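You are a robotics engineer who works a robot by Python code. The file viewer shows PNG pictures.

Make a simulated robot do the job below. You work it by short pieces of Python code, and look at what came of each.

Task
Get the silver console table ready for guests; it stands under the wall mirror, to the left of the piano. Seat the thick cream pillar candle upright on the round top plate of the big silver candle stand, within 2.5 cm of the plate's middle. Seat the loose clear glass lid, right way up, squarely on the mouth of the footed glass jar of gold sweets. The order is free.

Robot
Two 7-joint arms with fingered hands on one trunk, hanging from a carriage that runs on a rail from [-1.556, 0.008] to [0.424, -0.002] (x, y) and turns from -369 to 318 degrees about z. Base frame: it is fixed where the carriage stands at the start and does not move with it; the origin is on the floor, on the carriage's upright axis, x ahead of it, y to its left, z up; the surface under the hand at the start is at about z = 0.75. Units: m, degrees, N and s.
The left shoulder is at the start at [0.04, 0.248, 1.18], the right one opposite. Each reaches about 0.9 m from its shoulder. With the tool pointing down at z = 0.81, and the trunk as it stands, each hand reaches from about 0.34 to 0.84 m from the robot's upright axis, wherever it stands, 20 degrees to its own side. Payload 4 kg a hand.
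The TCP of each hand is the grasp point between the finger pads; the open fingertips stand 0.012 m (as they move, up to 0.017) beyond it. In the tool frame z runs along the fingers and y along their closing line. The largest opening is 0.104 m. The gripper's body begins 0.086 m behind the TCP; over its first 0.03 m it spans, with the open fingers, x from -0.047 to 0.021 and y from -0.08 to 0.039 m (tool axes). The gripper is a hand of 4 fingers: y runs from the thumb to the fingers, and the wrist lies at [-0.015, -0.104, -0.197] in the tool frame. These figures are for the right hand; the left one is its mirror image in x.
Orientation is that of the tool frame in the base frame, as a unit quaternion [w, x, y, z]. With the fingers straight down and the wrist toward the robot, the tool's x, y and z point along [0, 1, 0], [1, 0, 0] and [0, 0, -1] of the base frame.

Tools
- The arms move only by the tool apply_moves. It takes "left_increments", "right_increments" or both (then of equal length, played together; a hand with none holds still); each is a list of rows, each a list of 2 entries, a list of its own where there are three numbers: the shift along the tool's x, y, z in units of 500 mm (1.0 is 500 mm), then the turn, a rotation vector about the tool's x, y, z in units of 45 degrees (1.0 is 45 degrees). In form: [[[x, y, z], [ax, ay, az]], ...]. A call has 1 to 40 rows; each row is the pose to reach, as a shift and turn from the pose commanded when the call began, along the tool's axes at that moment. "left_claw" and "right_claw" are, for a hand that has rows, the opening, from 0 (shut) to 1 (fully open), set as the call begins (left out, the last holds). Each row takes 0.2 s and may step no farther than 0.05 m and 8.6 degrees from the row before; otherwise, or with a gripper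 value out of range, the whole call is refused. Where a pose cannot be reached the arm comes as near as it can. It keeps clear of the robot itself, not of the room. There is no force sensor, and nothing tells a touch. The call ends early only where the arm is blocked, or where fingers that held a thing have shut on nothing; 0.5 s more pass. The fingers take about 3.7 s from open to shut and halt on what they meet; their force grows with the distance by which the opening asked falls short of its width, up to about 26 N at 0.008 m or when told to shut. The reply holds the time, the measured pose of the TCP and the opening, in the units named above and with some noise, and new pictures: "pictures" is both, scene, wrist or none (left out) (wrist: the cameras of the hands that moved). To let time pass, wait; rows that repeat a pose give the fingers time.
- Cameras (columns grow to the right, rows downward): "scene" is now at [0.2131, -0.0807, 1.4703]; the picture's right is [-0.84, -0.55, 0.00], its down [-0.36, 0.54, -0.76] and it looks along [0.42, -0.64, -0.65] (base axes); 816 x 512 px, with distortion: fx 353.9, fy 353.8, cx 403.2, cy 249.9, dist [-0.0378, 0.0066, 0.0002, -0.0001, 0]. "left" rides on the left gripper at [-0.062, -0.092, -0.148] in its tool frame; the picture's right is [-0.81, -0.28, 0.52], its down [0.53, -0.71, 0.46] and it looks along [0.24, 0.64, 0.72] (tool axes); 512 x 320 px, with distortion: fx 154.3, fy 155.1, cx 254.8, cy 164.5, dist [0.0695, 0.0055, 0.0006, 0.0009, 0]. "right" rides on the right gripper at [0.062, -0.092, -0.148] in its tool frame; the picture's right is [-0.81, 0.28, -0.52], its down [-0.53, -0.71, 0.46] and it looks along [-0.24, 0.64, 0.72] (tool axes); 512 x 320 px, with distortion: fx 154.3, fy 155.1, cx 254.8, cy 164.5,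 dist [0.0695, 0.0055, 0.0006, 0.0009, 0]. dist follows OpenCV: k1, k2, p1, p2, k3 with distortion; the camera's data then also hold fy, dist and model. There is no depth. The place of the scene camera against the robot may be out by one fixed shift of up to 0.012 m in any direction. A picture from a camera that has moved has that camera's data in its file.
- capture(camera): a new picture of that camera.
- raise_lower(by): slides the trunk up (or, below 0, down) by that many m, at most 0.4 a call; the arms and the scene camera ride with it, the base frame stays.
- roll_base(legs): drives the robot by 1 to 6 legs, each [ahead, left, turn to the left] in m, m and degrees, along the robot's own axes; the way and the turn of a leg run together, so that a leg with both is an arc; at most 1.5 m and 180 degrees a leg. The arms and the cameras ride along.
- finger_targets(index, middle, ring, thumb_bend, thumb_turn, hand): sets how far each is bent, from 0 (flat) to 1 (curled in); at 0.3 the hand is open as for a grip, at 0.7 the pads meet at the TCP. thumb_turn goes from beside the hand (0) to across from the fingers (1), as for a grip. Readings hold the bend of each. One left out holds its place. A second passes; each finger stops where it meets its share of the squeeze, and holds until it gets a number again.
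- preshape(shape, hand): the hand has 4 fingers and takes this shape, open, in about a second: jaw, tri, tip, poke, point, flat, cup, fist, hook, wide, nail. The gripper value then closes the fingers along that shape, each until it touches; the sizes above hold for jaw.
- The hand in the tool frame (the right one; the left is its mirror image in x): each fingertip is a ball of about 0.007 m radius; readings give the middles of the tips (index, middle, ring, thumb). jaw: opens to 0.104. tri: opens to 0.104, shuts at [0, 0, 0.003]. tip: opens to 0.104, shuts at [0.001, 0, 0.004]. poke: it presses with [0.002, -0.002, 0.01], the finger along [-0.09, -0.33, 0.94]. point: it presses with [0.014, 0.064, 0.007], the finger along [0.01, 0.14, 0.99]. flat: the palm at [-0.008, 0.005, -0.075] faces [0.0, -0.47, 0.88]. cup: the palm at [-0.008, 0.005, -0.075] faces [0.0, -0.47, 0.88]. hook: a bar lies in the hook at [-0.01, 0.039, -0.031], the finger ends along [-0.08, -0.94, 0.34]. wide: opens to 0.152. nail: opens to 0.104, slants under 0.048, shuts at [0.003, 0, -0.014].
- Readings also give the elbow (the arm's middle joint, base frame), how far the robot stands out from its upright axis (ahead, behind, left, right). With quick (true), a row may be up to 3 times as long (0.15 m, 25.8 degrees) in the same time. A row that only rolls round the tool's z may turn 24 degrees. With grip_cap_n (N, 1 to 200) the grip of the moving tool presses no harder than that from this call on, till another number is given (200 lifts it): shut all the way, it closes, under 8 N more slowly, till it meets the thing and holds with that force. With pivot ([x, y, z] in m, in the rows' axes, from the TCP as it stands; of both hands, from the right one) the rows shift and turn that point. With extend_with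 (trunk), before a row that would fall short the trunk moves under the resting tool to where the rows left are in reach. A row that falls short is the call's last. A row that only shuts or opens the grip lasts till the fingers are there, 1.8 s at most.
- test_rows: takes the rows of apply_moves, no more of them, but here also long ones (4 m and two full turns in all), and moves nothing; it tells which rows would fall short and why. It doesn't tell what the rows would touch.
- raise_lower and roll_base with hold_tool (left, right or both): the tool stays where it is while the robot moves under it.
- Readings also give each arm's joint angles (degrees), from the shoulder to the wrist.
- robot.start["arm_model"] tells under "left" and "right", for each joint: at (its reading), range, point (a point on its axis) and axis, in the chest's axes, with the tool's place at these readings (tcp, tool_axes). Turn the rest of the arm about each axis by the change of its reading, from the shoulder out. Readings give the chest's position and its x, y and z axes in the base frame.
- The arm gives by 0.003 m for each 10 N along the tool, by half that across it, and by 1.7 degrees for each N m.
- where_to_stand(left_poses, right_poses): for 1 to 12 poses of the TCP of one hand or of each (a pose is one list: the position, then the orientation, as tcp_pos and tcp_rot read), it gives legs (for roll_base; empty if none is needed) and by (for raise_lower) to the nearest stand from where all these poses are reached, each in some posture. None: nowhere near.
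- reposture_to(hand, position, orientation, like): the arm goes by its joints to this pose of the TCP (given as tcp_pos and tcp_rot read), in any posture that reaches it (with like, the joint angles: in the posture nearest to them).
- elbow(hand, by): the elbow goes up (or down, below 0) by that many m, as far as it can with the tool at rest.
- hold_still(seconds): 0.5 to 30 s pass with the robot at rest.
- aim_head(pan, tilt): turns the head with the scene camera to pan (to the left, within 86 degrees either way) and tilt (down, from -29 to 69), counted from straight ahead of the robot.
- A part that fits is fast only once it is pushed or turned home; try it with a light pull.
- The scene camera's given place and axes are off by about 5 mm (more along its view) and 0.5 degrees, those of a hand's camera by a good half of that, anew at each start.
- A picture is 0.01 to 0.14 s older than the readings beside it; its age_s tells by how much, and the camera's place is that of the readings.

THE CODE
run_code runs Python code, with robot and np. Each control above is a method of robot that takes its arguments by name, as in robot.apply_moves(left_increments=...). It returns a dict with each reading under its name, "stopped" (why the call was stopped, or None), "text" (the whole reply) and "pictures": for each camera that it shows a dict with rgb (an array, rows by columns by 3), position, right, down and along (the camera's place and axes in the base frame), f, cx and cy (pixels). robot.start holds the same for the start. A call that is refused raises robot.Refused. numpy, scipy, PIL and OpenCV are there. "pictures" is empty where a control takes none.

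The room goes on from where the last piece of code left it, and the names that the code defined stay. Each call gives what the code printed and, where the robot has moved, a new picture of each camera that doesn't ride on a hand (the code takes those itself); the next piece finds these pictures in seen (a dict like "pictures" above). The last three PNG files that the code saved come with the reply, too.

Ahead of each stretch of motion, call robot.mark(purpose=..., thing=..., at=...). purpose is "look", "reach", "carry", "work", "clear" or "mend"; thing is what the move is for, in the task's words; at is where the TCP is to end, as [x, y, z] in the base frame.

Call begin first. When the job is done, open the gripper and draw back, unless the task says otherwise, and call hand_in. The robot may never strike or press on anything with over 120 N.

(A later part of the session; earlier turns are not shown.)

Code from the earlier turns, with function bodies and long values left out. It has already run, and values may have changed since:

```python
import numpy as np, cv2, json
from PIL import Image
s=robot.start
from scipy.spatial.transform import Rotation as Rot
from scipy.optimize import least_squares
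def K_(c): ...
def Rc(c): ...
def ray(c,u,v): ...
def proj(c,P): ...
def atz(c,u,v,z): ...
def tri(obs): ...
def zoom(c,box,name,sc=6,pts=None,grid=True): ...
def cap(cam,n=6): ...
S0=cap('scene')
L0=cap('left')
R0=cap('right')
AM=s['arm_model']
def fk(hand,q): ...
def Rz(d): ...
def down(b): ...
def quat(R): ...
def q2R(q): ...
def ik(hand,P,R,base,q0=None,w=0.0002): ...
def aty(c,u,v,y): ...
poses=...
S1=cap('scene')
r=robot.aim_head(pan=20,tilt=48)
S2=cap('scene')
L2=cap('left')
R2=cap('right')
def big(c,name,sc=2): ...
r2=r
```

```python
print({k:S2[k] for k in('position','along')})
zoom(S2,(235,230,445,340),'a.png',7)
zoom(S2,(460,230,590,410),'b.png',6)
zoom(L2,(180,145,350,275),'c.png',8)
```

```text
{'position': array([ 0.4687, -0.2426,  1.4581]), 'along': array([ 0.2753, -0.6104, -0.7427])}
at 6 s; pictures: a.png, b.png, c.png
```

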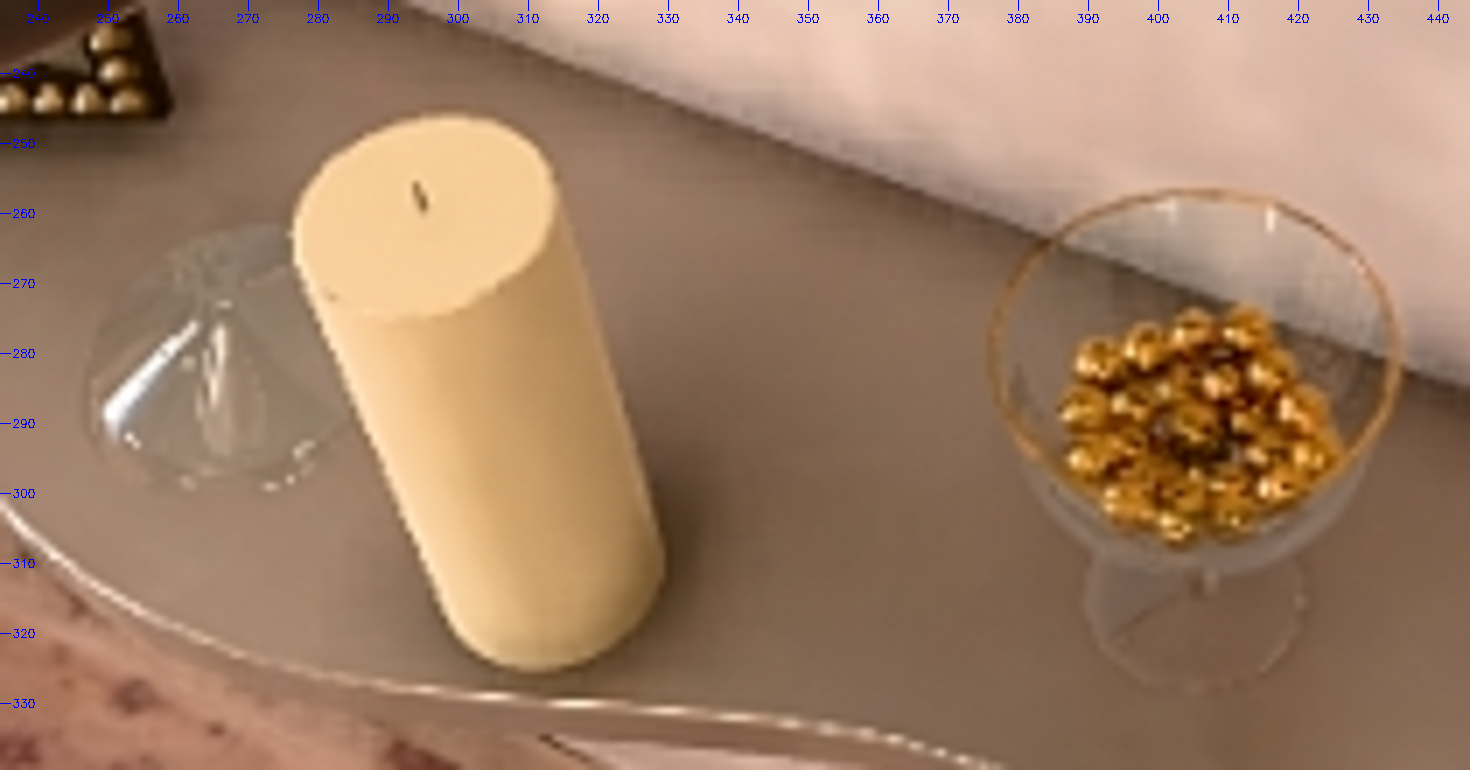

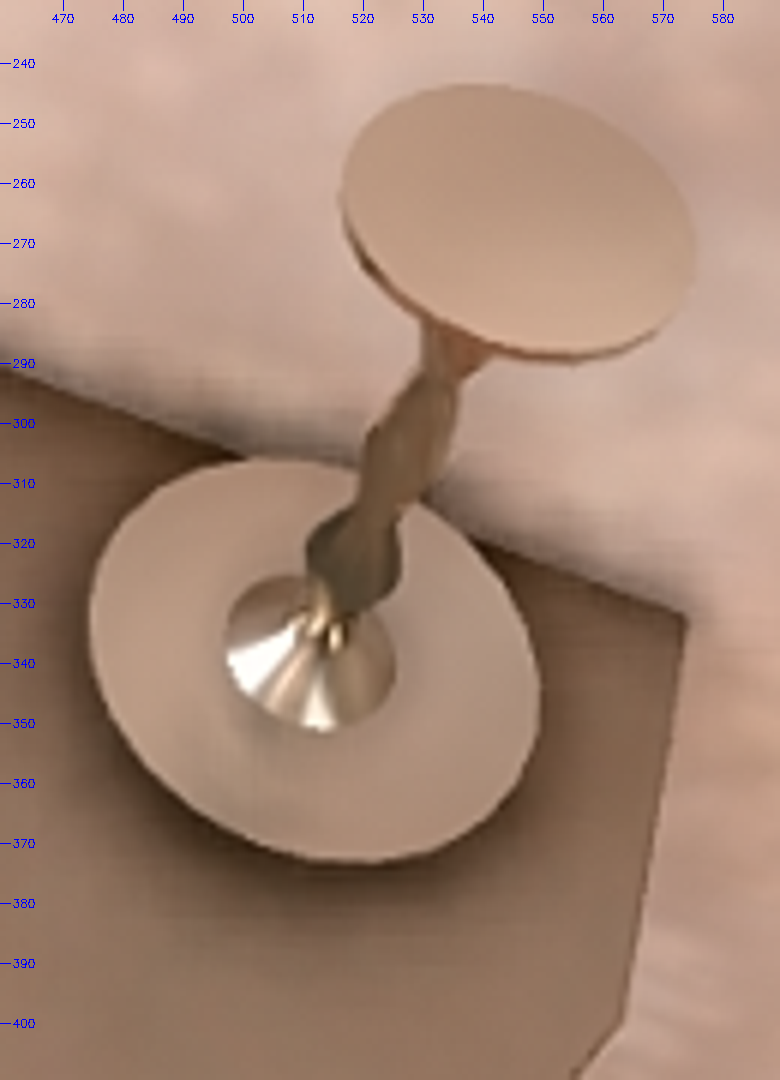

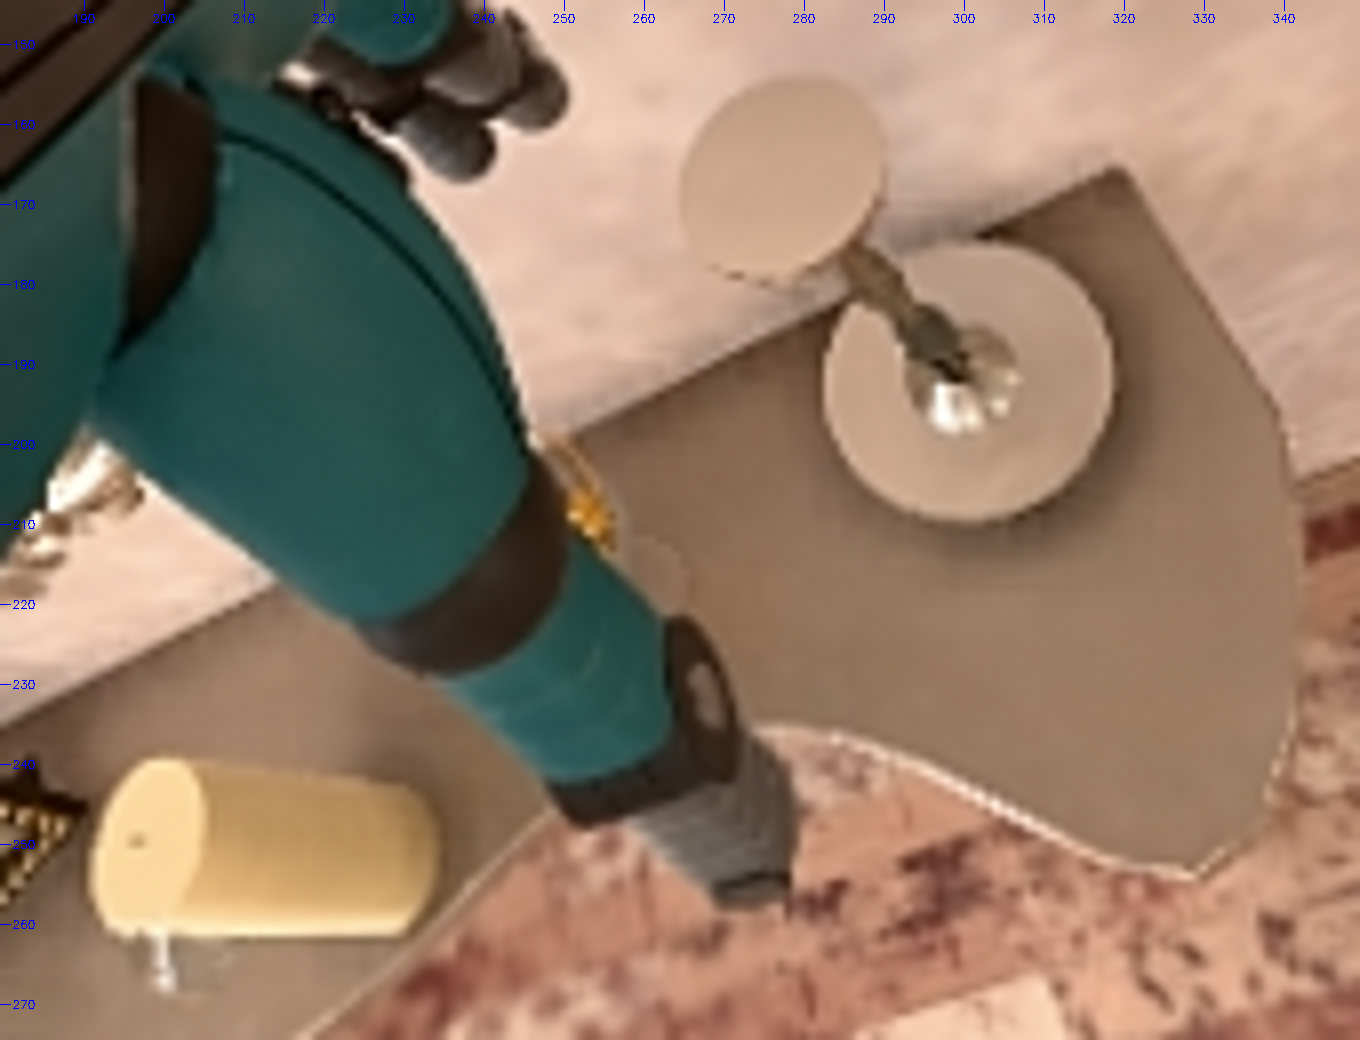

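```python
V={'S0':S0,'L0':L0,'R0':R0,'S1':S1,'S2':S2,'L2':L2,'R2':R2}
def sample(c,uv):
    uv=np.asarray(uv,np.float32); from scipy.ndimage import map_coordinates as mc
    return np.stack([mc(c['f32'][...,k],[uv[...,1],uv[...,0]],order=3,mode='nearest') for k in range(3)],-1)
def fproj(c,P):
    Q=(np.asarray(P,float)-c['position'])@(c['R'] if 'R' in c else Rc(c)).T
    z=np.maximum(Q[...,2],1e-3);x=Q[...,0]/z;y=Q[...,1]/z;r2=x*x+y*y;k1,k2,p1,p2,_=c['dist'];f=1+k1*r2+k2*r2*r2
    return np.stack([(x*f+2*p1*x*y+p2*(r2+2*x*x))*c['f']+c['cx'],(y*f+p1*(r2+2*y*y)+2*p2*x*y)*c['fy']+c['cy']],-1)
gx,gy=np.meshgrid(np.arange(-1.2,2.2,.005),np.arange(-.72,1.0,.005))
def ortho(c):
    uv=fproj(c,np.stack([gx,gy,0*gx],-1)).astype(np.float32);h,w=c['rgb'].shape[:2]
    m=(uv[...,0]>2)&(uv[...,0]<w-3)&(uv[...,1]>2)&(uv[...,1]<h-3)
    g=cv2.remap(c['f32'][...,1].copy(),uv[...,0].copy(),uv[...,1].copy(),cv2.INTER_CUBIC)
    g=cv2.GaussianBlur(g,(0,0),1.3)-cv2.GaussianBlur(g,(0,0),7)
    return g,m
def floor_matches(a,b):
    (A,ma),(B,mb)=OR[a],OR[b]; out=[];h=18;sr=14
    for j in range(h+sr,A.shape[0]-h-sr,24):
        for i in range(h+sr,A.shape[1]-h-sr,24):
            if not(ma[j-h:j+h+1,i-h:i+h+1].all() and mb[j-h-5:j+h+6,i-h-5:i+h+6].all()): continue
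            T=A[j-h:j+h+1,i-h:i+h+1]
            if T.std()<4: continue
            M=cv2.matchTemplate(B[j-h-sr:j+h+sr+1,i-h-sr:i+h+sr+1],T,cv2.TM_CCOEFF_NORMED)
            _,mx,_,(x,y)=cv2.minMaxLoc(M)
            if mx<.88 or x in(0,2*sr) or y in(0,2*sr): continue
            dx=.5*(M[y,x-1]-M[y,x+1])/(M[y,x-1]-2*mx+M[y,x+1]);dy=.5*(M[y-1,x]-M[y+1,x])/(M[y-1,x]-2*mx+M[y+1,x])
            Pa=np.array([gx[j,i],gy[j,i],0]);Pb=Pa+[(x+dx-sr)*.005,(y+dy-sr)*.005,0]
            out.append((fproj(V[a],Pa),fproj(V[b],Pb),Pb-Pa))
    return out
OR={k:ortho(c) for k,c in V.items()}
FM={}
import itertools
for a,b in itertools.combinations(V,2):
    m=floor_matches(a,b)
    if len(m)>2: FM[a,b]=m; print(a,b,len(m),np.median([x[2] for x in m],0),np.std([x[2] for x in m],0))
def Z(box0,sc,pts): return np.array(pts,float)/sc-.5+box0
CE={ # circle edge points
'ctop':{'S0':Z((255,195),9,[(301,230),(330,176),(400,143),(465,136),(530,155),(557,195),(520,252),(440,287),(390,292),(330,275)]),
 'S2':Z((235,230),7,[(294,238),(320,174),(380,129),(450,115),(520,135),(554,195),(520,265),(450,310),(390,317),(325,296)]),
 'L0':Z((340,40),9,[(352,228),(400,167),(480,123),(570,103),(627,135),(580,203),(500,250),(410,269)]),
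 'L2':Z((180,145),8,[(90,865),(110,800),(160,759),(200,785),(206,830),(180,905),(130,934)]),
 'R0':Z((150,110),6,[(588,135),(615,111),(655,130),(668,165),(645,187),(605,170)])},
'cbot':{'S0':Z((255,195),9,[(428,715),(460,747),(510,758),(570,747),(625,712),(647,675)]),
 'S2':Z((235,230),7,[(458,628),(490,659),(540,670),(600,654),(645,617),(663,575)]),
 'L0':Z((340,40),9,[(322,605),(350,622),(390,628),(450,616),(500,588),(535,555)]),
 'L2':Z((180,145),8,[(405,789),(430,810),(438,850),(425,900),(395,930)]),
 'R0':Z((150,110),6,[(495,257),(503,283),(525,298),(548,298)])},
'rim':{'S0':Z((255,195),9,[(950,445),(985,378),(1080,324),(1160,312),(1250,326),(1335,385),(1357,440),(1330,510),(975,510)]),
 'S2':Z((235,230),7,[(992,350),(1020,270),(1100,208),(1195,190),(1290,210),(1370,275),(1399,360),(1370,440),(1020,435),(1060,475)]),
 'L0':Z((340,40),9,[(1050,370),(1080,310),(1170,245),(1270,197),(1400,158),(1490,138),(1070,420)])},
'plate':{'S0':Z((420,200),8,[(295,215),(330,153),(440,119),(560,143),(625,190),(646,250),(610,306),(510,332),(400,315),(325,270)]),
 'S2':Z((460,230),6,[(341,185),(375,118),(475,84),(590,110),(670,175),(696,255),(660,326),(560,354),(450,329),(370,262)]),
 'L2':Z((180,145),8,[(680,190),(715,115),(800,74),(865,100),(887,160),(850,240),(770,277),(705,255)])},
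'base':{'S0':Z((420,200),8,[(119,820),(170,712),(290,656),(520,710),(590,780),(614,865),(560,975),(400,1029),(250,990),(150,905)]),
 'S2':Z((460,230),6,[(89,615),(130,513),(260,459),(470,540),(520,610),(540,695),(490,812),(350,862),(200,806),(115,710)]),
 'L2':Z((180,145),8,[(823,380),(865,482),(970,522),(1070,482),(1114,380),(1075,280),(1010,245)]),
 'R0':Z((150,110),6,[(335,810),(365,715),(455,656),(510,675),(360,897),(435,941),(500,920)])}}
PT={'c1':{'S0':Z((420,200),8,[(826,880)])[0],'S2':Z((460,230),6,[(689,620)])[0],'L2':Z((180,145),8,[(1120,165)])[0],'R0':Z((150,110),6,[(474,1092)])[0],'R2':np.array([327.5,254])/2-.5,'S1':np.array([234,386.5])}}
def circ(p,n=180):
    a=np.linspace(0,2*np.pi,n,endpoint=False); return np.c_[p[0]+p[3]*np.cos(a),p[1]+p[3]*np.sin(a),np.full(n,p[2])]
def nrm(c,uv):
    x=cv2.undistortPointsIter(np.array(uv,float).reshape(-1,1,2),K_(c),np.array(c['dist'],float),None,None,(3,100,1e-10))[:,0]
    d=np.c_[x,np.ones(len(x))]; return d/np.linalg.norm(d,axis=1)[:,None]
def adj(c,m,e=None):
    R0_=c.setdefault('Rraw',Rc(c)); d=dict(c)
    if e is not None: m=m+e
    d['R']=Rot.from_rotvec(m[3:]).as_matrix()@R0_; d['position']=c['position']+R0_.T@m[:3]
    d['right'],d['down'],d['along']=d['R']; return d
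def circ_res(c,n,p):
    d=n@c['R'];o=c['position'];t=(p[2]-o[2])/d[:,2];X=o+d*t[:,None];v=X[:,:2]-p[:2];rr=np.linalg.norm(v,axis=1)
    tang=np.c_[-v[:,1],v[:,0],0*rr]/rr[:,None]; nn=np.cross(d,tang);nn/=np.linalg.norm(nn,axis=1)[:,None]
    return (rr-p[3])*np.abs((nn[:,:2]*v).sum(1)/rr)/t*c['f']/n[:,2]
G0=dict(cx=.825,cy=-.545,cz=.95,cr=.037,tz=.78,jx=.625,jy=-.62,jz=.91,jr=.055,px=.40,py=-.64,pz=1.04,pr=.043,bz=.81,br=.075,c1x=.28,c1y=-.72)
SH={'ctop':('cx','cy','cz','cr'),'cbot':('cx','cy','tz','cr'),'rim':('jx','jy','jz','jr'),'plate':('px','py','pz','pr'),'base':('px','py','bz','br'),'c1':('c1x','c1y','tz')}
def BA(verbose=True):
    global G,MT,VA
    ks=list(G0);vs=list(V);cams=['scene','left','right'];ng=len(ks)
    NC={(k,v):nrm(V[v],p) for k in CE for v,p in CE[k].items()}
    NF={k:(nrm(V[k[0]],[x[0] for x in m]),nrm(V[k[1]],[x[1] for x in m])) for k,m in FM.items()}
    def un(x):
        g=dict(zip(ks,x));mt={c:x[ng+6*i:ng+6*i+6] for i,c in enumerate(cams)};e=x[ng+18:].reshape(-1,6)
        return g,mt,{v:adj(V[v],mt[V[v]['cam']],e[i]) for i,v in enumerate(vs)},e
    def f(x,parts=False):
        g,mt,va,e=un(x);o={}
        for (k,v),n in NC.items(): o[k,v]=circ_res(va[v],n,np.array([g[a] for a in SH[k]]))/.4
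        for k in PT:
            for v,uv in PT[k].items(): o[k,v]=(fproj(va[v],[g[a] for a in SH[k]])-uv)/.5
        for (a,b),(na,nb) in NF.items():
            d=na@va[a]['R'];X=va[a]['position']-d*(va[a]['position'][2]/d[:,2])[:,None]
            Q=(X-va[b]['position'])@va[b]['R'].T;Q/=np.linalg.norm(Q,axis=1)[:,None]
            o['fl',a,b]=((Q-nb)*min(V[a]['f'],V[b]['f'])).ravel()/.35
        for c in cams: o['m',c]=mt[c]/(np.array([.006,.006,.008,.007,.007,.007]) if c=='scene' else np.array([.002,.002,.003,.004,.004,.004]))
        o['e']=(e/np.array([.0007]*3+[.001]*3)).ravel()
        return o if parts else np.concatenate(list(o.values()))
    x0=np.r_[[G0[k] for k in ks],np.zeros(18+6*len(vs))]
    r=least_squares(f,x0,x_scale=.003); r=least_squares(f,r.x,x_scale=.003,loss='soft_l1',f_scale=2)
    G,MT,VA,e=un(r.x); sd=np.sqrt(np.diag(np.linalg.inv(r.jac.T@r.jac)))
    print(' '.join(f'{k}={G[k]:.4f}({sd[i]*1000:.1f})' for i,k in enumerate(ks)))
    for c in cams: print(c,MT[c][:3]*1000,np.degrees(MT[c][3:]))
    if verbose:
        print({k:round(float(np.sqrt(np.mean(v**2))),2) for k,v in f(r.x,True).items()}); print(e*1000)
BA()
```

```text
S0 L0 50 [0.0006 0.0242 0.    ] [0.001  0.0037 0.    ]
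S0 R0 41 [-0.0131  0.0296  0.    ] [0.0039 0.0036 0.    ]
S0 S2 25 [-0.0058  0.0025  0.    ] [0.0011 0.0004 0.    ]
S0 L2 11 [0.0071 0.0106 0.    ] [0.0009 0.0024 0.    ]
L0 R0 86 [-0.0117  0.0044  0.    ] [0.0044 0.0015 0.    ]
L0 S2 25 [-0.0063 -0.0217  0.    ] [0.0005 0.0022 0.    ]
L0 L2 16 [ 0.0045 -0.0126  0.    ] [0.0018 0.0006 0.    ]
L0 R2 5 [-0.0011 -0.006   0.    ] [0.0007 0.0003 0.    ]
R0 S2 16 [ 0.0069 -0.0277  0.    ] [0.0017 0.0019 0.    ]
R0 L2 13 [ 0.0143 -0.0188  0.    ] [0.0047 0.0008 0.    ]
R0 R2 6 [ 0.0054 -0.0118  0.    ] [0.0004 0.0003 0.    ]
S1 R2 8 [ 0.0246 -0.002   0.    ] [0.0029 0.0014 0.    ]
S2 L2 10 [0.0123 0.0082 0.    ] [0.0013 0.0021 0.    ]
L2 R2 15 [-0.0033  0.008   0.    ] [0.0015 0.0011 0.    ]
cx=0.8376(1.9) cy=-0.5526(1.9) cz=0.9340(2.0) cr=0.0358(0.2) tz=0.7494(2.3) jx=0.6430(1.7) jy=-0.6340(2.1) jz=0.8828(2.5) jr=0.0580(0.3) px=0.4093(1.4) py=-0.6620(1.5) pz=1.0145(2.0) pr=0.0460(0.2) bz=0.7735(2.2) br=0.0778(0.3) c1x=0.2821(1.5) c1y=-0.7441(1.8)
scene [3.1793 4.1912 6.2128] [0.4142 0.4311 0.0901]
left [2.5386 2.1953 0.8646] [ 0.0516 -0.3791  0.0019]
right [ 4.361  -0.0943 -3.9161] [ 0.1511 -0.2059  0.0803]
{('ctop', 'S0'): 0.86, ('ctop', 'S2'): 0.64, ('ctop', 'L0'): 0.61, ('ctop', 'L2'): 0.8, ('ctop', 'R0'): 1.06, ('cbot', 'S0'): 0.31, ('cbot', 'S2'): 0.4, ('cbot', 'L0'): 0.5, ('cbot', 'L2'): 0.33, ('cbot', 'R0'): 0.33, ('rim', 'S0'): 0.58, ('rim', 'S2'): 0.44, ('rim', 'L0'): 0.4, ('plate', 'S0'): 0.46, ('plate', 'S2'): 0.82, ('plate', 'L2'): 0.74, ('base', 'S0'): 0.56, ('base', 'S2'): 0.65, ('base', 'L2'): 0.44, ('base', 'R0'): 0.61, ('c1', 'S0'): 0.08, ('c1', 'S2'): 0.29, ('c1', 'L2'): 0.7, ('c1', 'R0'): 0.96, ('c1', 'R2'): 0.99, ('c1', 'S1'): 0.57, ('fl', 'S0', 'L0'): 0.1, ('fl', 'S0', 'R0'): 0.1, ('fl', 'S0', 'S2'): 0.13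, ('fl', 'S0', 'L2'): 0.11, ('fl', 'L0', 'R0'): 0.1, ('fl', 'L0', 'S2'): 0.11, ('fl', 'L0', 'L2'): 0.13, ('fl', 'L0', 'R2'): 0.11, ('fl', 'R0', 'S2'): 0.1, ('fl', 'R0', 'L2'): 0.1, ('fl', 'R0', 'R2'): 0.15, ('fl', 'S1', 'R2'): 0.33, ('fl', 'S2', 'L2'): 0.09, ('fl', 'L2', 'R2'): 0.18, ('m', 'scene'): 0.78, ('m', 'left'): 0.97, ('m', 'right'): 1.14, 'e': 0.55}
[[ 0.5815  0.4876 -0.0624  0.2832 -0.2848  0.2797]
 [-0.4172 -0.2437  0.1081  0.1151  1.1877 -0.4781]
 [ 0.4404  0.1439  0.1842  0.0609 -0.9455  0.1844]
 [-0.3207 -0.2051  0.0621 -0.1328  0.7739 -0.6897]
 [-0.1841 -0.2059  0.0446 -0.0168 -0.3082  0.4156]
 [ 0.7519  0.506  -0.0612 -0.059  -1.8047  0.4804]
 [-0.0591 -0.1557 -0.3738  0.0958  0.6872 -0.0974]]
at 6 s; pictures: none, as the robot has not moved
```

```python
def plane_view(c,O,ex,ey,xr,yr,res,name=None,grid=.01):
    a=np.arange(xr[0],xr[1],res);b=np.arange(yr[0],yr[1],res);A,B=np.meshgrid(a,b)
    uv=fproj(c,np.array(O)+A[...,None]*np.array(ex)+B[...,None]*np.array(ey)).astype(np.float32)
    im=cv2.remap(c['f32'],uv[...,0].copy(),uv[...,1].copy(),cv2.INTER_CUBIC)
    if grid:
        im=np.clip(im,0,255).astype(np.uint8)
        for x in np.arange(np.ceil(xr[0]/grid),xr[1]/grid):
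            cv2.putText(im,str(int(round(x*grid*1000))),(int((x*grid-xr[0])/res)-10,12),0,.38,(0,0,255),1)
            for y in np.arange(np.ceil(yr[0]/grid),yr[1]/grid):
                cv2.circle(im,(int((x*grid-xr[0])/res),int((y*grid-yr[0])/res)),3 if x==0 and y==0 else 1,(0,0,255),-1)
        for y in np.arange(np.ceil(yr[0]/grid),yr[1]/grid): cv2.putText(im,str(int(round(y*grid*1000))),(2,int((y*grid-yr[0])/res)+4),0,.38,(0,0,255),1)
    if name: Image.fromarray(im).save(name)
    return im
plane_view(VA['S0'],[0.3507,-0.5056,1.2518],[1,0,0],[0,0,-1],(-.12,.1),(-.15,.03),.0002,'a.png')
for y in np.arange(-.775,-.735,.004):
    I=[plane_view(VA[v],[0.4,y,1.05],[1,0,0],[0,0,-1],(.12,.25),(-.05,.12),.002,grid=None)[...,1] for v in('S0','S2','L2')]
    I=[cv2.GaussianBlur(i,(0,0),1.5)-cv2.GaussianBlur(i,(0,0),8) for i in I]
    print(round(y,3),np.corrcoef([i.ravel() for i in I])[[0,0,1],[1,2,2]])
a=plane_view(VA['S2'],[0.99,-.59,.752],[-1,0,0],[0,1,0],(-.1,.1),(-.1,.1),.0003)
b=plane_view(VA['S0'],[0.99,-.59,.752],[-1,0,0],[0,1,0],(-.1,.1),(-.1,.1),.0003)
Image.fromarray(np.hstack([a,b])).save('b.png')
```

```text
-0.775 [ 0.1671 -0.0162 -0.0369]
-0.771 [ 0.0128 -0.0176 -0.039 ]
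-0.767 [-0.0617  0.0012 -0.031 ]
-0.763 [-0.0265  0.0092 -0.0135]
-0.759 [-0.0003  0.0069 -0.0014]
-0.755 [ 0.0341  0.0149 -0.0026]
-0.751 [ 0.0734  0.029  -0.011 ]
-0.747 [ 0.1164  0.0426 -0.0185]
-0.743 [ 0.1634  0.0553 -0.0168]
-0.739 [ 0.2125  0.0645 -0.0065]
-0.735 [0.2607 0.0724 0.0038]
at 6 s; pictures: a.png, b.png
```

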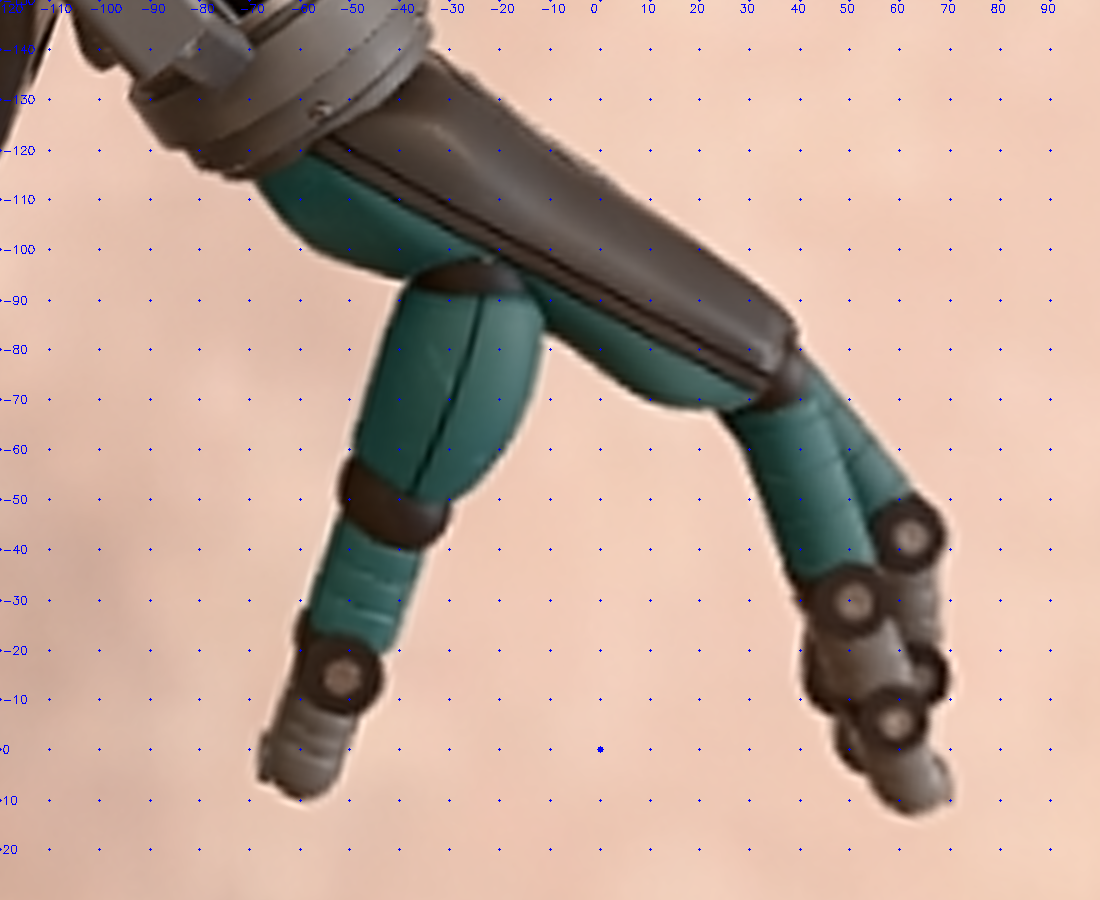

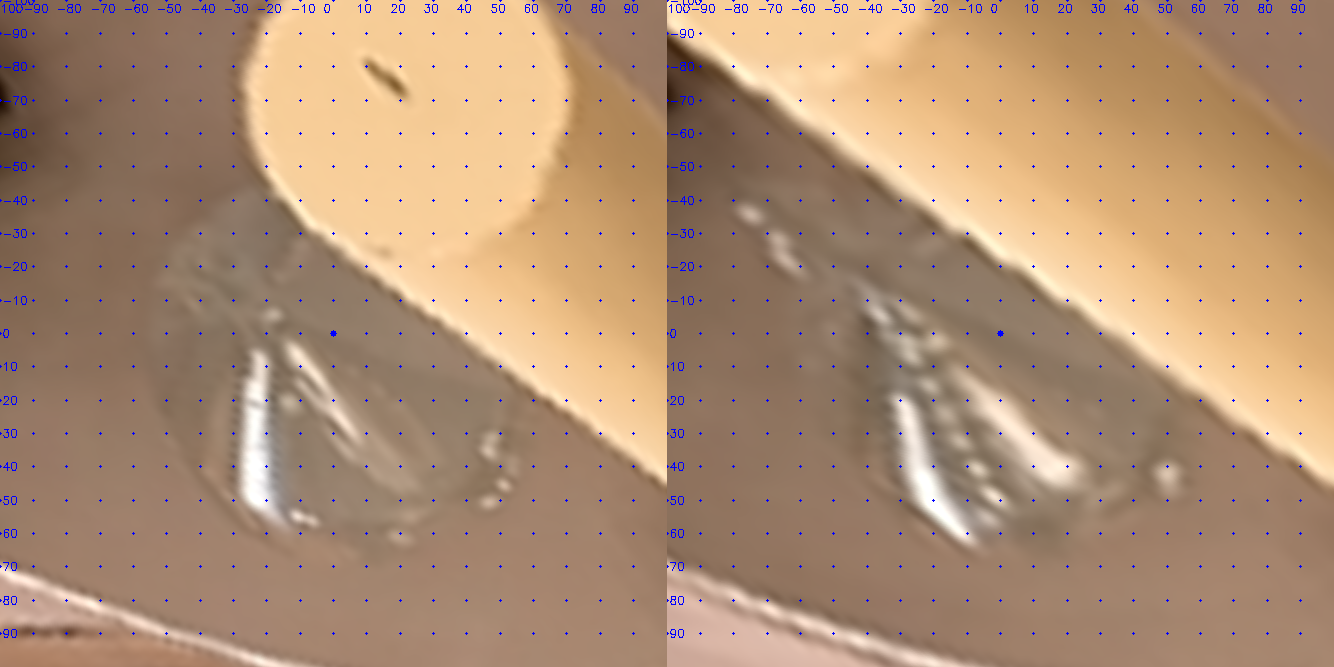

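```python
from scipy.spatial.transform import Slerp
def side(b):
    z=np.array([np.cos(np.radians(b)),np.sin(np.radians(b)),0]);x=np.array([0,0,-1.]);return np.c_[x,np.cross(z,x),z]
def bez(C,n=400):
    C=np.array(C,float);t=np.linspace(0,1,n)[:,None,None];P=np.repeat(C[None],n,0)
    while P.shape[1]>1: P=P[:,:-1]*(1-t)+P[:,1:]*t
    return P[:,0]
def ease(n,a=.25,b=.3):
    t=(np.arange(n)+.5)/n;v=np.minimum(1,np.minimum(np.sin(np.minimum(t/a,1)*np.pi/2),np.sin(np.minimum((1-t)/b,1)*np.pi/2)));return np.clip(np.cumsum(v)/v.sum(),0,1)
def path(C,Ra,Rb,n,rs=(0,1),a=.25,b=.3):
    P=bez(C);L=np.r_[0,np.cumsum(np.linalg.norm(np.diff(P,axis=0),axis=1))]+np.arange(len(P))*1e-12;s_=ease(n,a,b)
    Ps=np.stack([np.interp(s_*L[-1],L,P[:,k]) for k in range(3)],1)
    Rs=Slerp([0,1],Rot.from_matrix([Ra,Rb]))(np.clip((s_-rs[0])/(rs[1]-rs[0]),0,1)).as_matrix()
    return list(zip(Ps,Rs))
CMD=[np.array(r2['left_tcp_pos']),q2R(r2['left_tcp_rot'])]
print(r2['text'])
def rows(ps):
    P0,R0_=CMD;out=[];pp,rp=P0,R0_;ms=ma=0
    for P,R in ps:
        out.append([(R0_.T@(P-P0)/.5).tolist(),(np.degrees(Rot.from_matrix(R0_.T@R).as_rotvec())/45).tolist()])
        ms=max(ms,np.linalg.norm(P-pp));ma=max(ma,np.degrees(Rot.from_matrix(rp.T@R).magnitude()));pp,rp=P,R
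    print('rows',len(out),'max step',round(ms,4),round(ma,2));return out
def go(ps,**kw):
    global last
    r=robot.apply_moves(left_increments=rows(ps),**kw);CMD[:]=[np.array(ps[-1][0]),ps[-1][1]];last=r
    print('stopped',r['stopped'],'t',r['t'],'pos',r['left_tcp_pos'],'err',(np.array(r['left_tcp_pos'])-CMD[0])*1000,'rot err',np.degrees(Rot.from_matrix(q2R(r['left_tcp_rot'])@CMD[1].T).as_rotvec()))
    for k in('left_opening','left_bend','left_fingertips','left_joint angles','left_elbow','chest position'): print(k,r[k])
    print(r['text'].split('head pan, tilt')[-1]);return r
CAND=np.array([G['cx'],G['cy'],0.885]);Rg=side(-115)
Pg=CAND+Rg[:,2]*.006;Ppre=Pg-Rg[:,2]*.075
p1=path([CMD[0],[.62,-.42,1.2],[.90,-.36,.95],Ppre-Rg[:,2]*.05,Ppre],CMD[1],Rg,24,rs=(0,.9))
print(robot.test_rows(left_increments=rows(p1))['text'])
Rp=side(-135);Pp=np.array([G['px'],G['py'],G['pz']-G['tz']+.885])+Rp[:,2]*.006
print(robot.test_rows(left_increments=rows(p1[1::2]+[(Pg,Rg),(Pg+[0,0,.15],Rg),(np.array([.55,-.58,1.19]),side(-128)),(Pp+[0,0,.03],Rp),(Pp,Rp)]))['text'])
q=np.array(AM['left']['at'])
for P,R in p1[1::2]+[(Pg,Rg),(Pp,Rp)]:
    q,e,a,pts=ik('left',P,R,(.42,-85.6,1.18),q); print(P.round(3),q.round(),round(e,4),'el',pts[3].round(2),'wr',pts[5].round(2),'th',(P+R@[0,-.06,0]).round(3),'fi',(P+R@[0.01,.06,0]).round(3))
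```

```text
t: 5.9
left_tcp_pos: [0.3917, -0.4602, 1.2716]
left_tcp_rot: [0.0, 0.999, 0.037, 0.0]
left_opening: 0.1036
left_shape: jaw
left_bend: [0.3, 0.3, 0.3, 0.3, 0.97]
left_fingertips: [[-0.006, 0.0574, 0.0037], [0.011, 0.0588, 0.0042], [0.0282, 0.0598, 0.0004], [0.0003, -0.0592, 0.0023]]
left_joint angles: [107.4, 6.2, -61.4, 91.0, 68.9, -115.2, 75.1]
left_elbow: [0.7032, -0.3279, 1.2921]
right_tcp_pos: [-0.0584, -0.3892, 1.2524]
right_tcp_rot: [0.0, 0.999, 0.038, 0.0]
right_opening: 0.1039
right_shape: jaw
right_bend: [0.3, 0.3, 0.3, 0.3, 0.97]
right_fingertips: [[0.0052, 0.0576, 0.0039], [-0.0107, 0.059, 0.0036], [-0.0278, 0.0587, 0.0003], [0.0, -0.0588, 0.0016]]
right_joint angles: [11.3, 79.8, 46.6, 110.8, 88.4, -112.4, 14.3]
right_elbow: [-0.1449, -0.112, 1.1481]
trunk travel left (down, up): [-0.302, 0.461]
robot x, y, heading: [0.4214, 0.0004, -85.4]
stands out: [0.531, 0.094, 0.326, 0.636]
chest position: [0.4204, -0.0017, 1.1792]
chest axes: [[0.0766, -0.9971, 0.0], [0.9971, 0.0766, 0.0], [0.0, 0.0, 1.0]]
head pan, tilt: [19.9, 48.0]
rows 24 max step 0.0352 6.06
left hand would fall short: row 9, 10, 11, 12, 13, 14, 15, 16, 17, 18, 19, 20, 21, 22, 23, 24 (row 9: joint 4 at its end (1 is at the shoulder); short by 0.02 m and 3.0 degrees; another posture of the arm reaches the last pose; with extend_with the robot looks for a place from which the rows are in reach)
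left fingertips at the last pose, as now bent (base frame): [[0.918, -0.516, 0.892], [0.918, -0.517, 0.875], [0.921, -0.514, 0.858], [0.812, -0.466, 0.886]]
rows 17 max step 0.3252 13.0
left hand would fall short: row 5, 6, 7, 8, 9, 10, 11, 12, 13, 14, 15 (row 5: joint 4 at its end (1 is at the shoulder); short by 0.057 m and 10.0 degrees; another posture of the arm reaches the last pose; with extend_with the robot looks for a place from which the rows are in reach)
left fingertips at the last pose, as now bent (base frame): [[0.444, -0.709, 1.157], [0.444, -0.711, 1.14], [0.448, -0.709, 1.123], [0.362, -0.626, 1.151]]
[ 0.409 -0.457  1.266] [ 106.   10.  -61.   96.   69. -114.   78.] 0.0 el [ 0.72 -0.33  1.28] wr [ 0.42 -0.35  1.46] th [ 0.403 -0.398  1.265] fi [ 0.424 -0.516  1.267]
[ 0.454 -0.449  1.248] [ 100.   20.  -58.  110.   67. -113.   85.] 0.0 el [ 0.78 -0.32  1.25] wr [ 0.48 -0.32  1.43] th [ 0.444 -0.39   1.243] fi [ 0.474 -0.506  1.251]
[ 0.514 -0.438  1.219] [  91.   35.  -53.  127.   63. -109.   93.] 0.0 el [ 0.86 -0.29  1.2 ] wr [ 0.55 -0.29  1.38] th [ 0.497 -0.382  1.21 ] fi [ 0.539 -0.493  1.225]
[ 0.574 -0.428  1.184] [ 80.  53. -48. 141.  58. -98. 100.] 0.0 el [ 0.93 -0.22  1.16] wr [ 0.62 -0.26  1.32] th [ 0.55  -0.375  1.172] fi [ 0.606 -0.48   1.191]
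[ 0.632 -0.42   1.146] [ 56.  66. -32. 144.  53. -84. 100.] 0.0292 el [ 0.97 -0.13  1.12] wr [ 0.69 -0.27  1.28] th [ 0.602 -0.37   1.132] fi [ 0.67  -0.467  1.153]
[ 0.689 -0.413  1.104] [ 33. 100. -30. 144.  41. -40. 123.] 0.0511 el [0.99 0.   1.23] wr [ 0.77 -0.27  1.21] th [ 0.652 -0.368  1.091] fi [ 0.732 -0.456  1.109]
[ 0.743 -0.41   1.059] [ 109.  111. -124.  144.    6.  -29.  137.] 0.0399 el [0.98 0.08 1.13] wr [ 0.82 -0.23  1.1 ] th [ 0.7   -0.37   1.048] fi [ 0.79  -0.448  1.062]
[ 0.794 -0.411  1.011] [ 124.  130. -147.  144.  -14.  -25.  143.] 0.0029 el [0.92 0.15 1.05] wr [ 0.82 -0.19  1.04] th [ 0.746 -0.376  1.003] fi [ 0.845 -0.444  1.01 ]
[ 0.84 -0.42  0.96] [ 121.  131. -147.  136.  -35.  -19.  172.] 0.0242 el [0.91 0.16 1.06] wr [ 0.86 -0.19  1.  ] th [ 0.788 -0.39   0.956] fi [ 0.894 -0.448  0.954]
[ 0.871 -0.443  0.911] [ 125.  135. -147.  128.  -30.  -12.  172.] 0.0638 el [0.9  0.16 1.03] wr [ 0.9  -0.19  0.98] th [ 0.816 -0.417  0.911] fi [ 0.925 -0.468  0.901]
[ 0.872 -0.476  0.887] [ 124.  126. -147.  126.  -24.  -16.  172.] 0.0833 el [0.93 0.13 1.06] wr [ 0.91 -0.21  0.98] th [ 0.818 -0.451  0.887] fi [ 0.926 -0.502  0.877]
[ 0.867 -0.49   0.885] [ 124.  122. -147.  126.  -21.  -19.  172.] 0.0881 el [0.95 0.12 1.07] wr [ 0.9  -0.22  0.99] th [ 0.812 -0.465  0.885] fi [ 0.921 -0.515  0.875]
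[ 0.835 -0.558  0.885] [ 124.  104. -147.  125.  -10.  -29.  172.] 0.1094 el [0.99 0.04 1.12] wr [ 0.88 -0.28  1.02] th [ 0.781 -0.533  0.885] fi [ 0.889 -0.583  0.875]
[ 0.405 -0.666  1.15 ] [ 74.  23. -79. 101. -10. -63. 172.] 0.0 el [ 0.79 -0.31  1.1 ] wr [ 0.47 -0.45  1.14] th [ 0.363 -0.624  1.15 ] fi [ 0.447 -0.709  1.14 ]
at 6 s; pictures: scene
```

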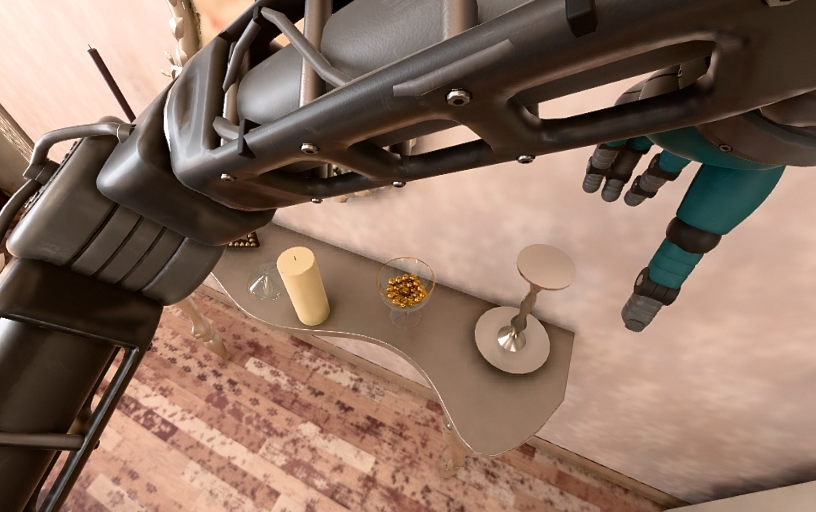

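```python
import io,contextlib
def test(ps):
    with contextlib.redirect_stdout(io.StringIO()): rw=rows(ps)
    return robot.test_rows(left_increments=rw)
def sidep(b,p): return side(b)@Rot.from_euler('y',p,degrees=True).as_matrix()
print(sidep(-90,15)[:,2])
def plan(b,bp,pit,rs):
    Rg=sidep(b,pit);h=side(b)[:,2];Pg=CAND+h*.007;Ppre=Pg-h*.075
    p1=path([CMD[0],[.56,-.64,1.13],[.78,-.50,1.02],Ppre-h*.09+[0,0,.02],Ppre],CMD[1],Rg,24,rs=rs)
    Rp=sidep(bp,pit);Pp=np.array([G['px'],G['py'],G['pz']-G['tz']+.885])+side(bp)[:,2]*.007
    p2=path([Pg,Pg+[0,0,.25],[.62,-.58,1.22],Pp+[.03,.03,.06],Pp+[0,0,.02]],Rg,Rp,12)
    return p1,[(Pg,Rg)]+p2+[(Pp,Rp)]
for b,bp in[(-100,-125),(-115,-135),(-130,-140),(-140,-145)]:
  for pit in(0,15):
    for rs in[(0,.9),(.3,1)]:
        p1,p2=plan(b,bp,pit,rs);t=test(p1+p2);print(b,bp,pit,rs,t['text'].split('\n')[0][:200])
print(t.keys())
```

```text
[ 0.     -0.9659 -0.2588]
-100 -125 0 (0, 0.9) every row is in reach
-100 -125 0 (0.3, 1) left hand would fall short: row 18, 19, 20, 21, 22, 23, 24, 25, 26, 27, 28, 29, 30 (row 18: joint 7 at its end (1 is at the shoulder); short by 0.02 m and 5.0 degrees; another posture of the arm reach
-100 -125 15 (0, 0.9) every row is in reach
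-100 -125 15 (0.3, 1) left hand would fall short: row 19, 20, 21, 22, 23, 24, 25, 26, 27, 28, 29, 30 (row 19: joint 7 at its end (1 is at the shoulder); short by 0.008 m and 2.0 degrees; another posture of the arm reaches 
-115 -135 0 (0, 0.9) left hand would fall short: row 16 (row 16: joint 7 at its end (1 is at the shoulder); short by 0.021 m and 4.0 degrees; another posture of the arm reaches the last pose; with extend_with the robot lo
-115 -135 0 (0.3, 1) left hand would fall short: row 19, 20, 21, 22, 23, 24, 25, 26, 27, 28, 29, 30, 31, 32, 33, 34, 35, 36, 37, 38 (row 19: joint 3, 7 at its end (1 is at the shoulder); short by 0.034 m and 8.0 degrees; 
-115 -135 15 (0, 0.9) left hand would fall short: row 18, 19, 20, 21, 22, 23, 24, 25, 26, 27, 28, 29, 30 (row 18: joint 3, 7 at its end (1 is at the shoulder); short by 0.007 m and 1.0 degrees; another posture of the arm r
-115 -135 15 (0.3, 1) left hand would fall short: row 20, 21, 22, 23, 24, 25, 26, 27, 28, 29, 30 (row 20: joint 3, 7 at its end (1 is at the shoulder); short by 0.009 m and 2.0 degrees; another posture of the arm reaches t
-130 -140 0 (0, 0.9) left hand would fall short: row 16, 17, 18, 19, 20, 21, 22, 23, 24, 25, 26, 27, 28, 29, 30, 31, 32, 33, 34, 35, 36, 37, 38 (row 16: joint 3, 7 at its end (1 is at the shoulder); short by 0.011 m and 2
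-130 -140 0 (0.3, 1) left hand would fall short: row 19, 20, 21, 22, 23, 24, 25, 26, 27, 28, 29, 30, 31, 32, 33, 34, 35, 36, 37, 38 (row 19: joint 3, 7 at its end (1 is at the shoulder); short by 0.034 m and 7.0 degrees; 
-130 -140 15 (0, 0.9) left hand would fall short: row 19, 20, 21, 22, 23, 24, 25, 26, 27, 28, 29 (row 19: joint 3, 7 at its end (1 is at the shoulder); short by 0.02 m and 3.0 degrees; another posture of the arm reaches th
-130 -140 15 (0.3, 1) left hand would fall short: row 20, 21, 22, 23, 24, 25, 26, 27, 28, 29 (row 20: joint 3, 7 at its end (1 is at the shoulder); short by 0.004 m and 1.0 degrees; another posture of the arm reaches the l
-140 -145 0 (0, 0.9) left hand would fall short: row 16, 17, 18, 19, 20, 21, 22, 23, 24, 25, 26, 27, 28, 29, 30, 31, 32, 33, 34, 35, 36, 37, 38 (row 16: joint 3, 7 at its end (1 is at the shoulder); short by 0.012 m and 2
-140 -145 0 (0.3, 1) left hand would fall short: row 34, 35, 36, 37, 38 (row 34: joint 3, 5 at its end (1 is at the shoulder); short by 0.066 m and 1.0 degrees; another posture of the arm reaches the last pose; with exten
-140 -145 15 (0, 0.9) left hand would fall short: row 19, 20, 21, 22, 23, 24, 25, 26, 27, 28, 29 (row 19: joint 3, 7 at its end (1 is at the shoulder); short by 0.028 m and 4.0 degrees; another posture of the arm reaches t
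-140 -145 15 (0.3, 1) left hand would fall short: row 30, 31, 32, 33, 34, 35, 36, 37, 38 (row 30: joint 3, 5 at its end (1 is at the shoulder); short by 0.065 m and 1.0 degrees; another posture of the arm reaches the last 
dict_keys(['stopped', 'text', 'left hand would fall short', 'left fingertips at the last pose, as now bent (base frame)', 'pictures'])
at 6 s; pictures: scene
```

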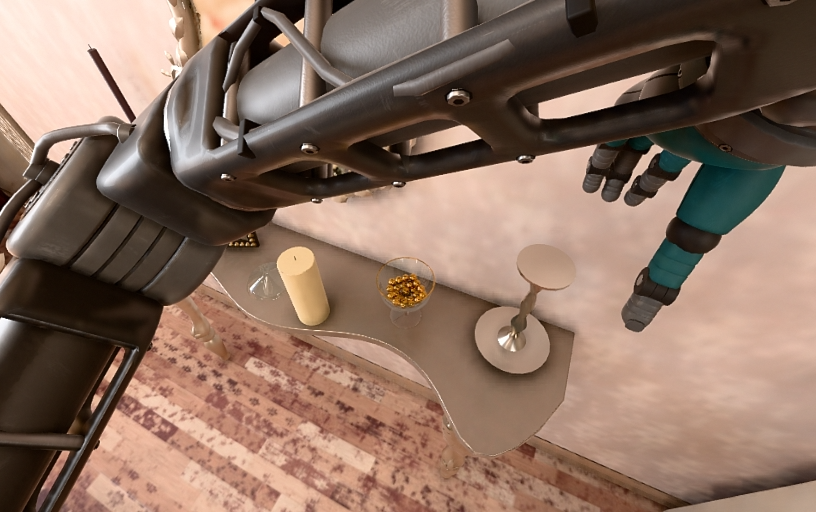

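```python
def plan(b,bp,pit,rs):
    Rg=sidep(b,pit);h=side(b)[:,2];z=Rg[:,2];Pg=CAND+z*.008;Ppre=Pg-z*.08
    p1=path([CMD[0],[.58,-.60,1.13],[.78,-.52,1.04],Ppre-z*.09,Ppre],CMD[1],Rg,22,rs=rs)
    Rp=sidep(bp,pit);Pp=np.array([G['px'],G['py'],G['pz']-G['tz']+CAND[2]])+Rp[:,2]*.008
    p2=path([Pg,Pg+[0,0,.25],[.62,-.58,1.22],Pp+[.03,.03,.06],Pp+[0,0,.02]],Rg,Rp,12)
    return p1,[(Pg,Rg)]+p2+[(Pp,Rp)]
for b,bp in[(-120,-135),(-135,-145),(-150,-150)]:
  for pit in(25,35,45):
        p1,p2=plan(b,bp,pit,(0,.9));t=test(p1+p2);print(b,bp,pit,t['text'].split('\n')[0][:160])
        q=np.array(AM['left']['at']);Q=[]
        for P,R in p1[1::2]+p2[::2]+p2[-1:]:
            q,e,a,pts=ik('left',P,R,(.42,-85.6,1.18),q);Q.append(np.r_[q.round(),pts[3].round(2)])
        Q=np.array(Q);print('   grasp',Q[11],'\n   place',Q[-1],'max',Q[:,[3,5,6]].max(0))
```

```text
-120 -135 25 left hand would fall short: row 21, 22, 23, 24, 25, 26 (row 21: joint 3, 7 at its end (1 is at the shoulder); short by 0.011 m and 0.0 degrees; another posture 
   grasp [ 20.    75.   -50.   112.   -19.   -38.   172.     0.98  -0.05   1.08] 
   place [ 71.    16.   -64.    98.    13.   -76.   134.     0.76  -0.32   1.09] max [136. -32. 172.]
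-120 -135 35 every row is in reach
   grasp [ 53.    78.   -82.   113.    -3.   -43.   161.     0.99  -0.08   1.12] 
   place [ 88.    18.   -77.    94.    31.   -77.   136.     0.77  -0.33   1.17] max [135. -38. 161.]
-120 -135 45 every row is in reach
   grasp [ 53.    76.   -77.   114.    13.   -49.   142.     0.98  -0.09   1.12] 
   place [ 89.    14.   -75.    88.    37.   -84.   126.     0.74  -0.34   1.18] max [132. -46. 142.]
-135 -145 25 left hand would fall short: row 21, 22, 23, 24, 25 (row 21: joint 3, 7 at its end (1 is at the shoulder); short by 0.011 m and 0.0 degrees; another posture of t
   grasp [ 13.    76.   -40.   105.   -24.   -15.   172.     0.98  -0.04   1.09] 
   place [ 70.    20.   -61.    99.    20.   -65.   126.     0.78  -0.31   1.09] max [129.  -6. 172.]
-135 -145 35 every row is in reach
   grasp [ 60.    81.   -89.   108.    -4.   -21.   158.     0.99  -0.07   1.14] 
   place [ 92.    23.   -82.    95.    38.   -64.   132.     0.79  -0.32   1.19] max [128. -13. 158.]
-135 -145 45 every row is in reach
   grasp [ 50.    80.   -74.   110.    22.   -30.   126.     0.99  -0.07   1.13] 
   place [ 88.    18.   -73.    90.    41.   -75.   117.     0.77  -0.33   1.18] max [127. -26. 126.]
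-150 -150 25 left hand would fall short: row 19, 20, 21, 22, 23, 24, 25, 26 (row 19: joint 3, 5 at its end (1 is at the shoulder); short by 0.007 m and 0.0 degrees; another 
   grasp [ 15.    74.   -39.    96.   164.    -8.   -21.     0.98  -0.05   1.08] 
   place [ 67.    20.   -57.    98.    24.   -61.   118.     0.78  -0.31   1.07] max [123.  -5. 118.]
-150 -150 35 left hand would fall short: row 25, 26, 27, 28, 29, 30, 31, 32, 33, 34, 35, 36 (row 25: joint 3, 5 at its end (1 is at the shoulder); short by 0.013 m and 0.0 d
   grasp [ 69.    80.   -98.    99.   148.    -0.     0.     0.99  -0.07   1.15] 
   place [ 92.    25.   -82.    95.    41.   -59.   127.     0.8   -0.32   1.19] max [122.  -0. 127.]
-150 -150 45 every row is in reach
   grasp [ 44.    79.   -65.   102.    61.   -17.    78.     0.99  -0.07   1.13] 
   place [ 84.    18.   -69.    90.    41.   -73.   110.     0.77  -0.33   1.16] max [121. -17. 110.]
at 6 s; pictures: scene
```

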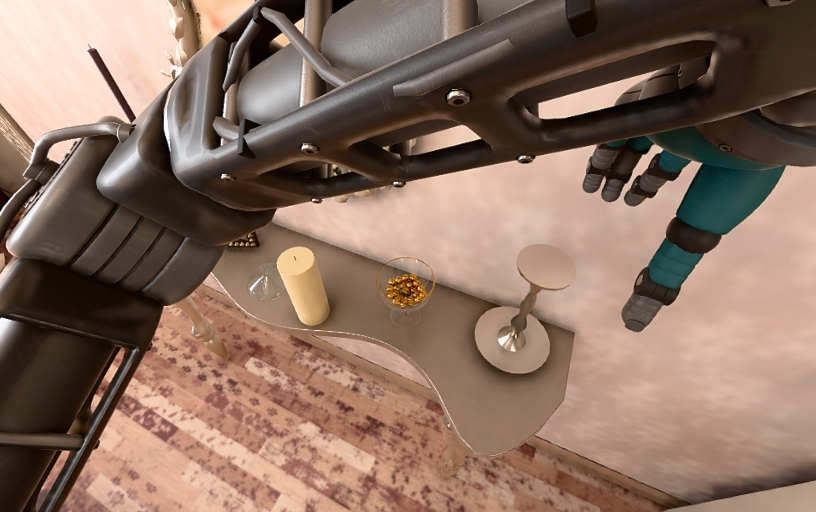

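```python
CAND=np.array([G['cx'],G['cy'],0.905])
Rg=sidep(-135,45);z=Rg[:,2];Pg=CAND+z*.007;Ppre=Pg-z*.075
p1=path([CMD[0],[.58,-.58,1.15],[.80,-.53,1.08],Ppre-z*.11,Ppre],CMD[1],Rg,18,rs=(0,.9))
HP=np.array([[-.006,.0574,.004],[.011,.059,.004],[.028,.06,0],[0,-.059,.002],[.036,.06,-.03],[0,-.045,-.035]])
def clear_cyl(ps,cx,cy,r,top,HP=HP):
    m=9
    for (Pa,Ra),(Pb,Rb) in zip(ps[:-1],ps[1:]):
        for t in np.linspace(0,1,6):
            X=(Pa+HP@Ra.T)*(1-t)+(Pb+HP@Rb.T)*t
            d=np.hypot(np.maximum(np.hypot(X[:,0]-cx,X[:,1]-cy)-r,0),np.maximum(X[:,2]-top,0))-.008;m=min(m,d.min())
    return round(m,4)
cc=clear_cyl(p1,G['cx'],G['cy'],G['cr'],G['cz']);print(cc,clear_cyl(p1,G['px'],G['py'],G['pr'],G['pz']),min((P+HP@R.T)[:,1].min() for P,R in p1))
t=test(p1+[(Pg,Rg)]);print(t['text'])
if cc>.015 and t['text'].startswith('every'):
    robot.mark(purpose='reach',thing='cream pillar candle',at=Pg.round(4).tolist())
    go(p1,left_claw=1.0)
    V['L3']=cap('left');V['S3']=cap('scene')
    def A(v): return adj(V[v],MT[V[v]['cam']])
    def model(): return np.vstack([circ([G[a] for a in SH[k]],60) for k in('ctop','cbot','rim','plate')])
    zoom(A('L3'),(0,0,512,320),'a.png',3,model(),grid=False)
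```

```text
0.0323 0.2039 -0.5841555989165947
every row is in reach
left fingertips at the last pose, as now bent (base frame): [[0.871, -0.601, 0.903], [0.879, -0.593, 0.89], [0.891, -0.583, 0.881], [0.791, -0.515, 0.899]]
rows 18 max step 0.0437 4.62
stopped None t 9.9 pos [0.8725, -0.5179, 0.9536] err [0.9456 0.7218 0.5167] rot err [-0.0229 -0.0467  0.0979]
left_opening 0.1036
left_bend [0.3, 0.3, 0.3, 0.3, 0.97]
left_fingertips [[-0.006, 0.0574, 0.0037], [0.011, 0.0588, 0.0042], [0.0282, 0.0598, 0.0004], [0.0003, -0.0592, 0.0023]]
left_joint angles [62.3, 93.2, -79.2, 117.4, 40.1, -27.6, 112.2]
left_elbow [0.9951, -0.0135, 1.1794]
chest position [0.4204, -0.0018, 1.1791]
: [19.9, 48.0]
at 10 s; pictures: scene, a.png
```

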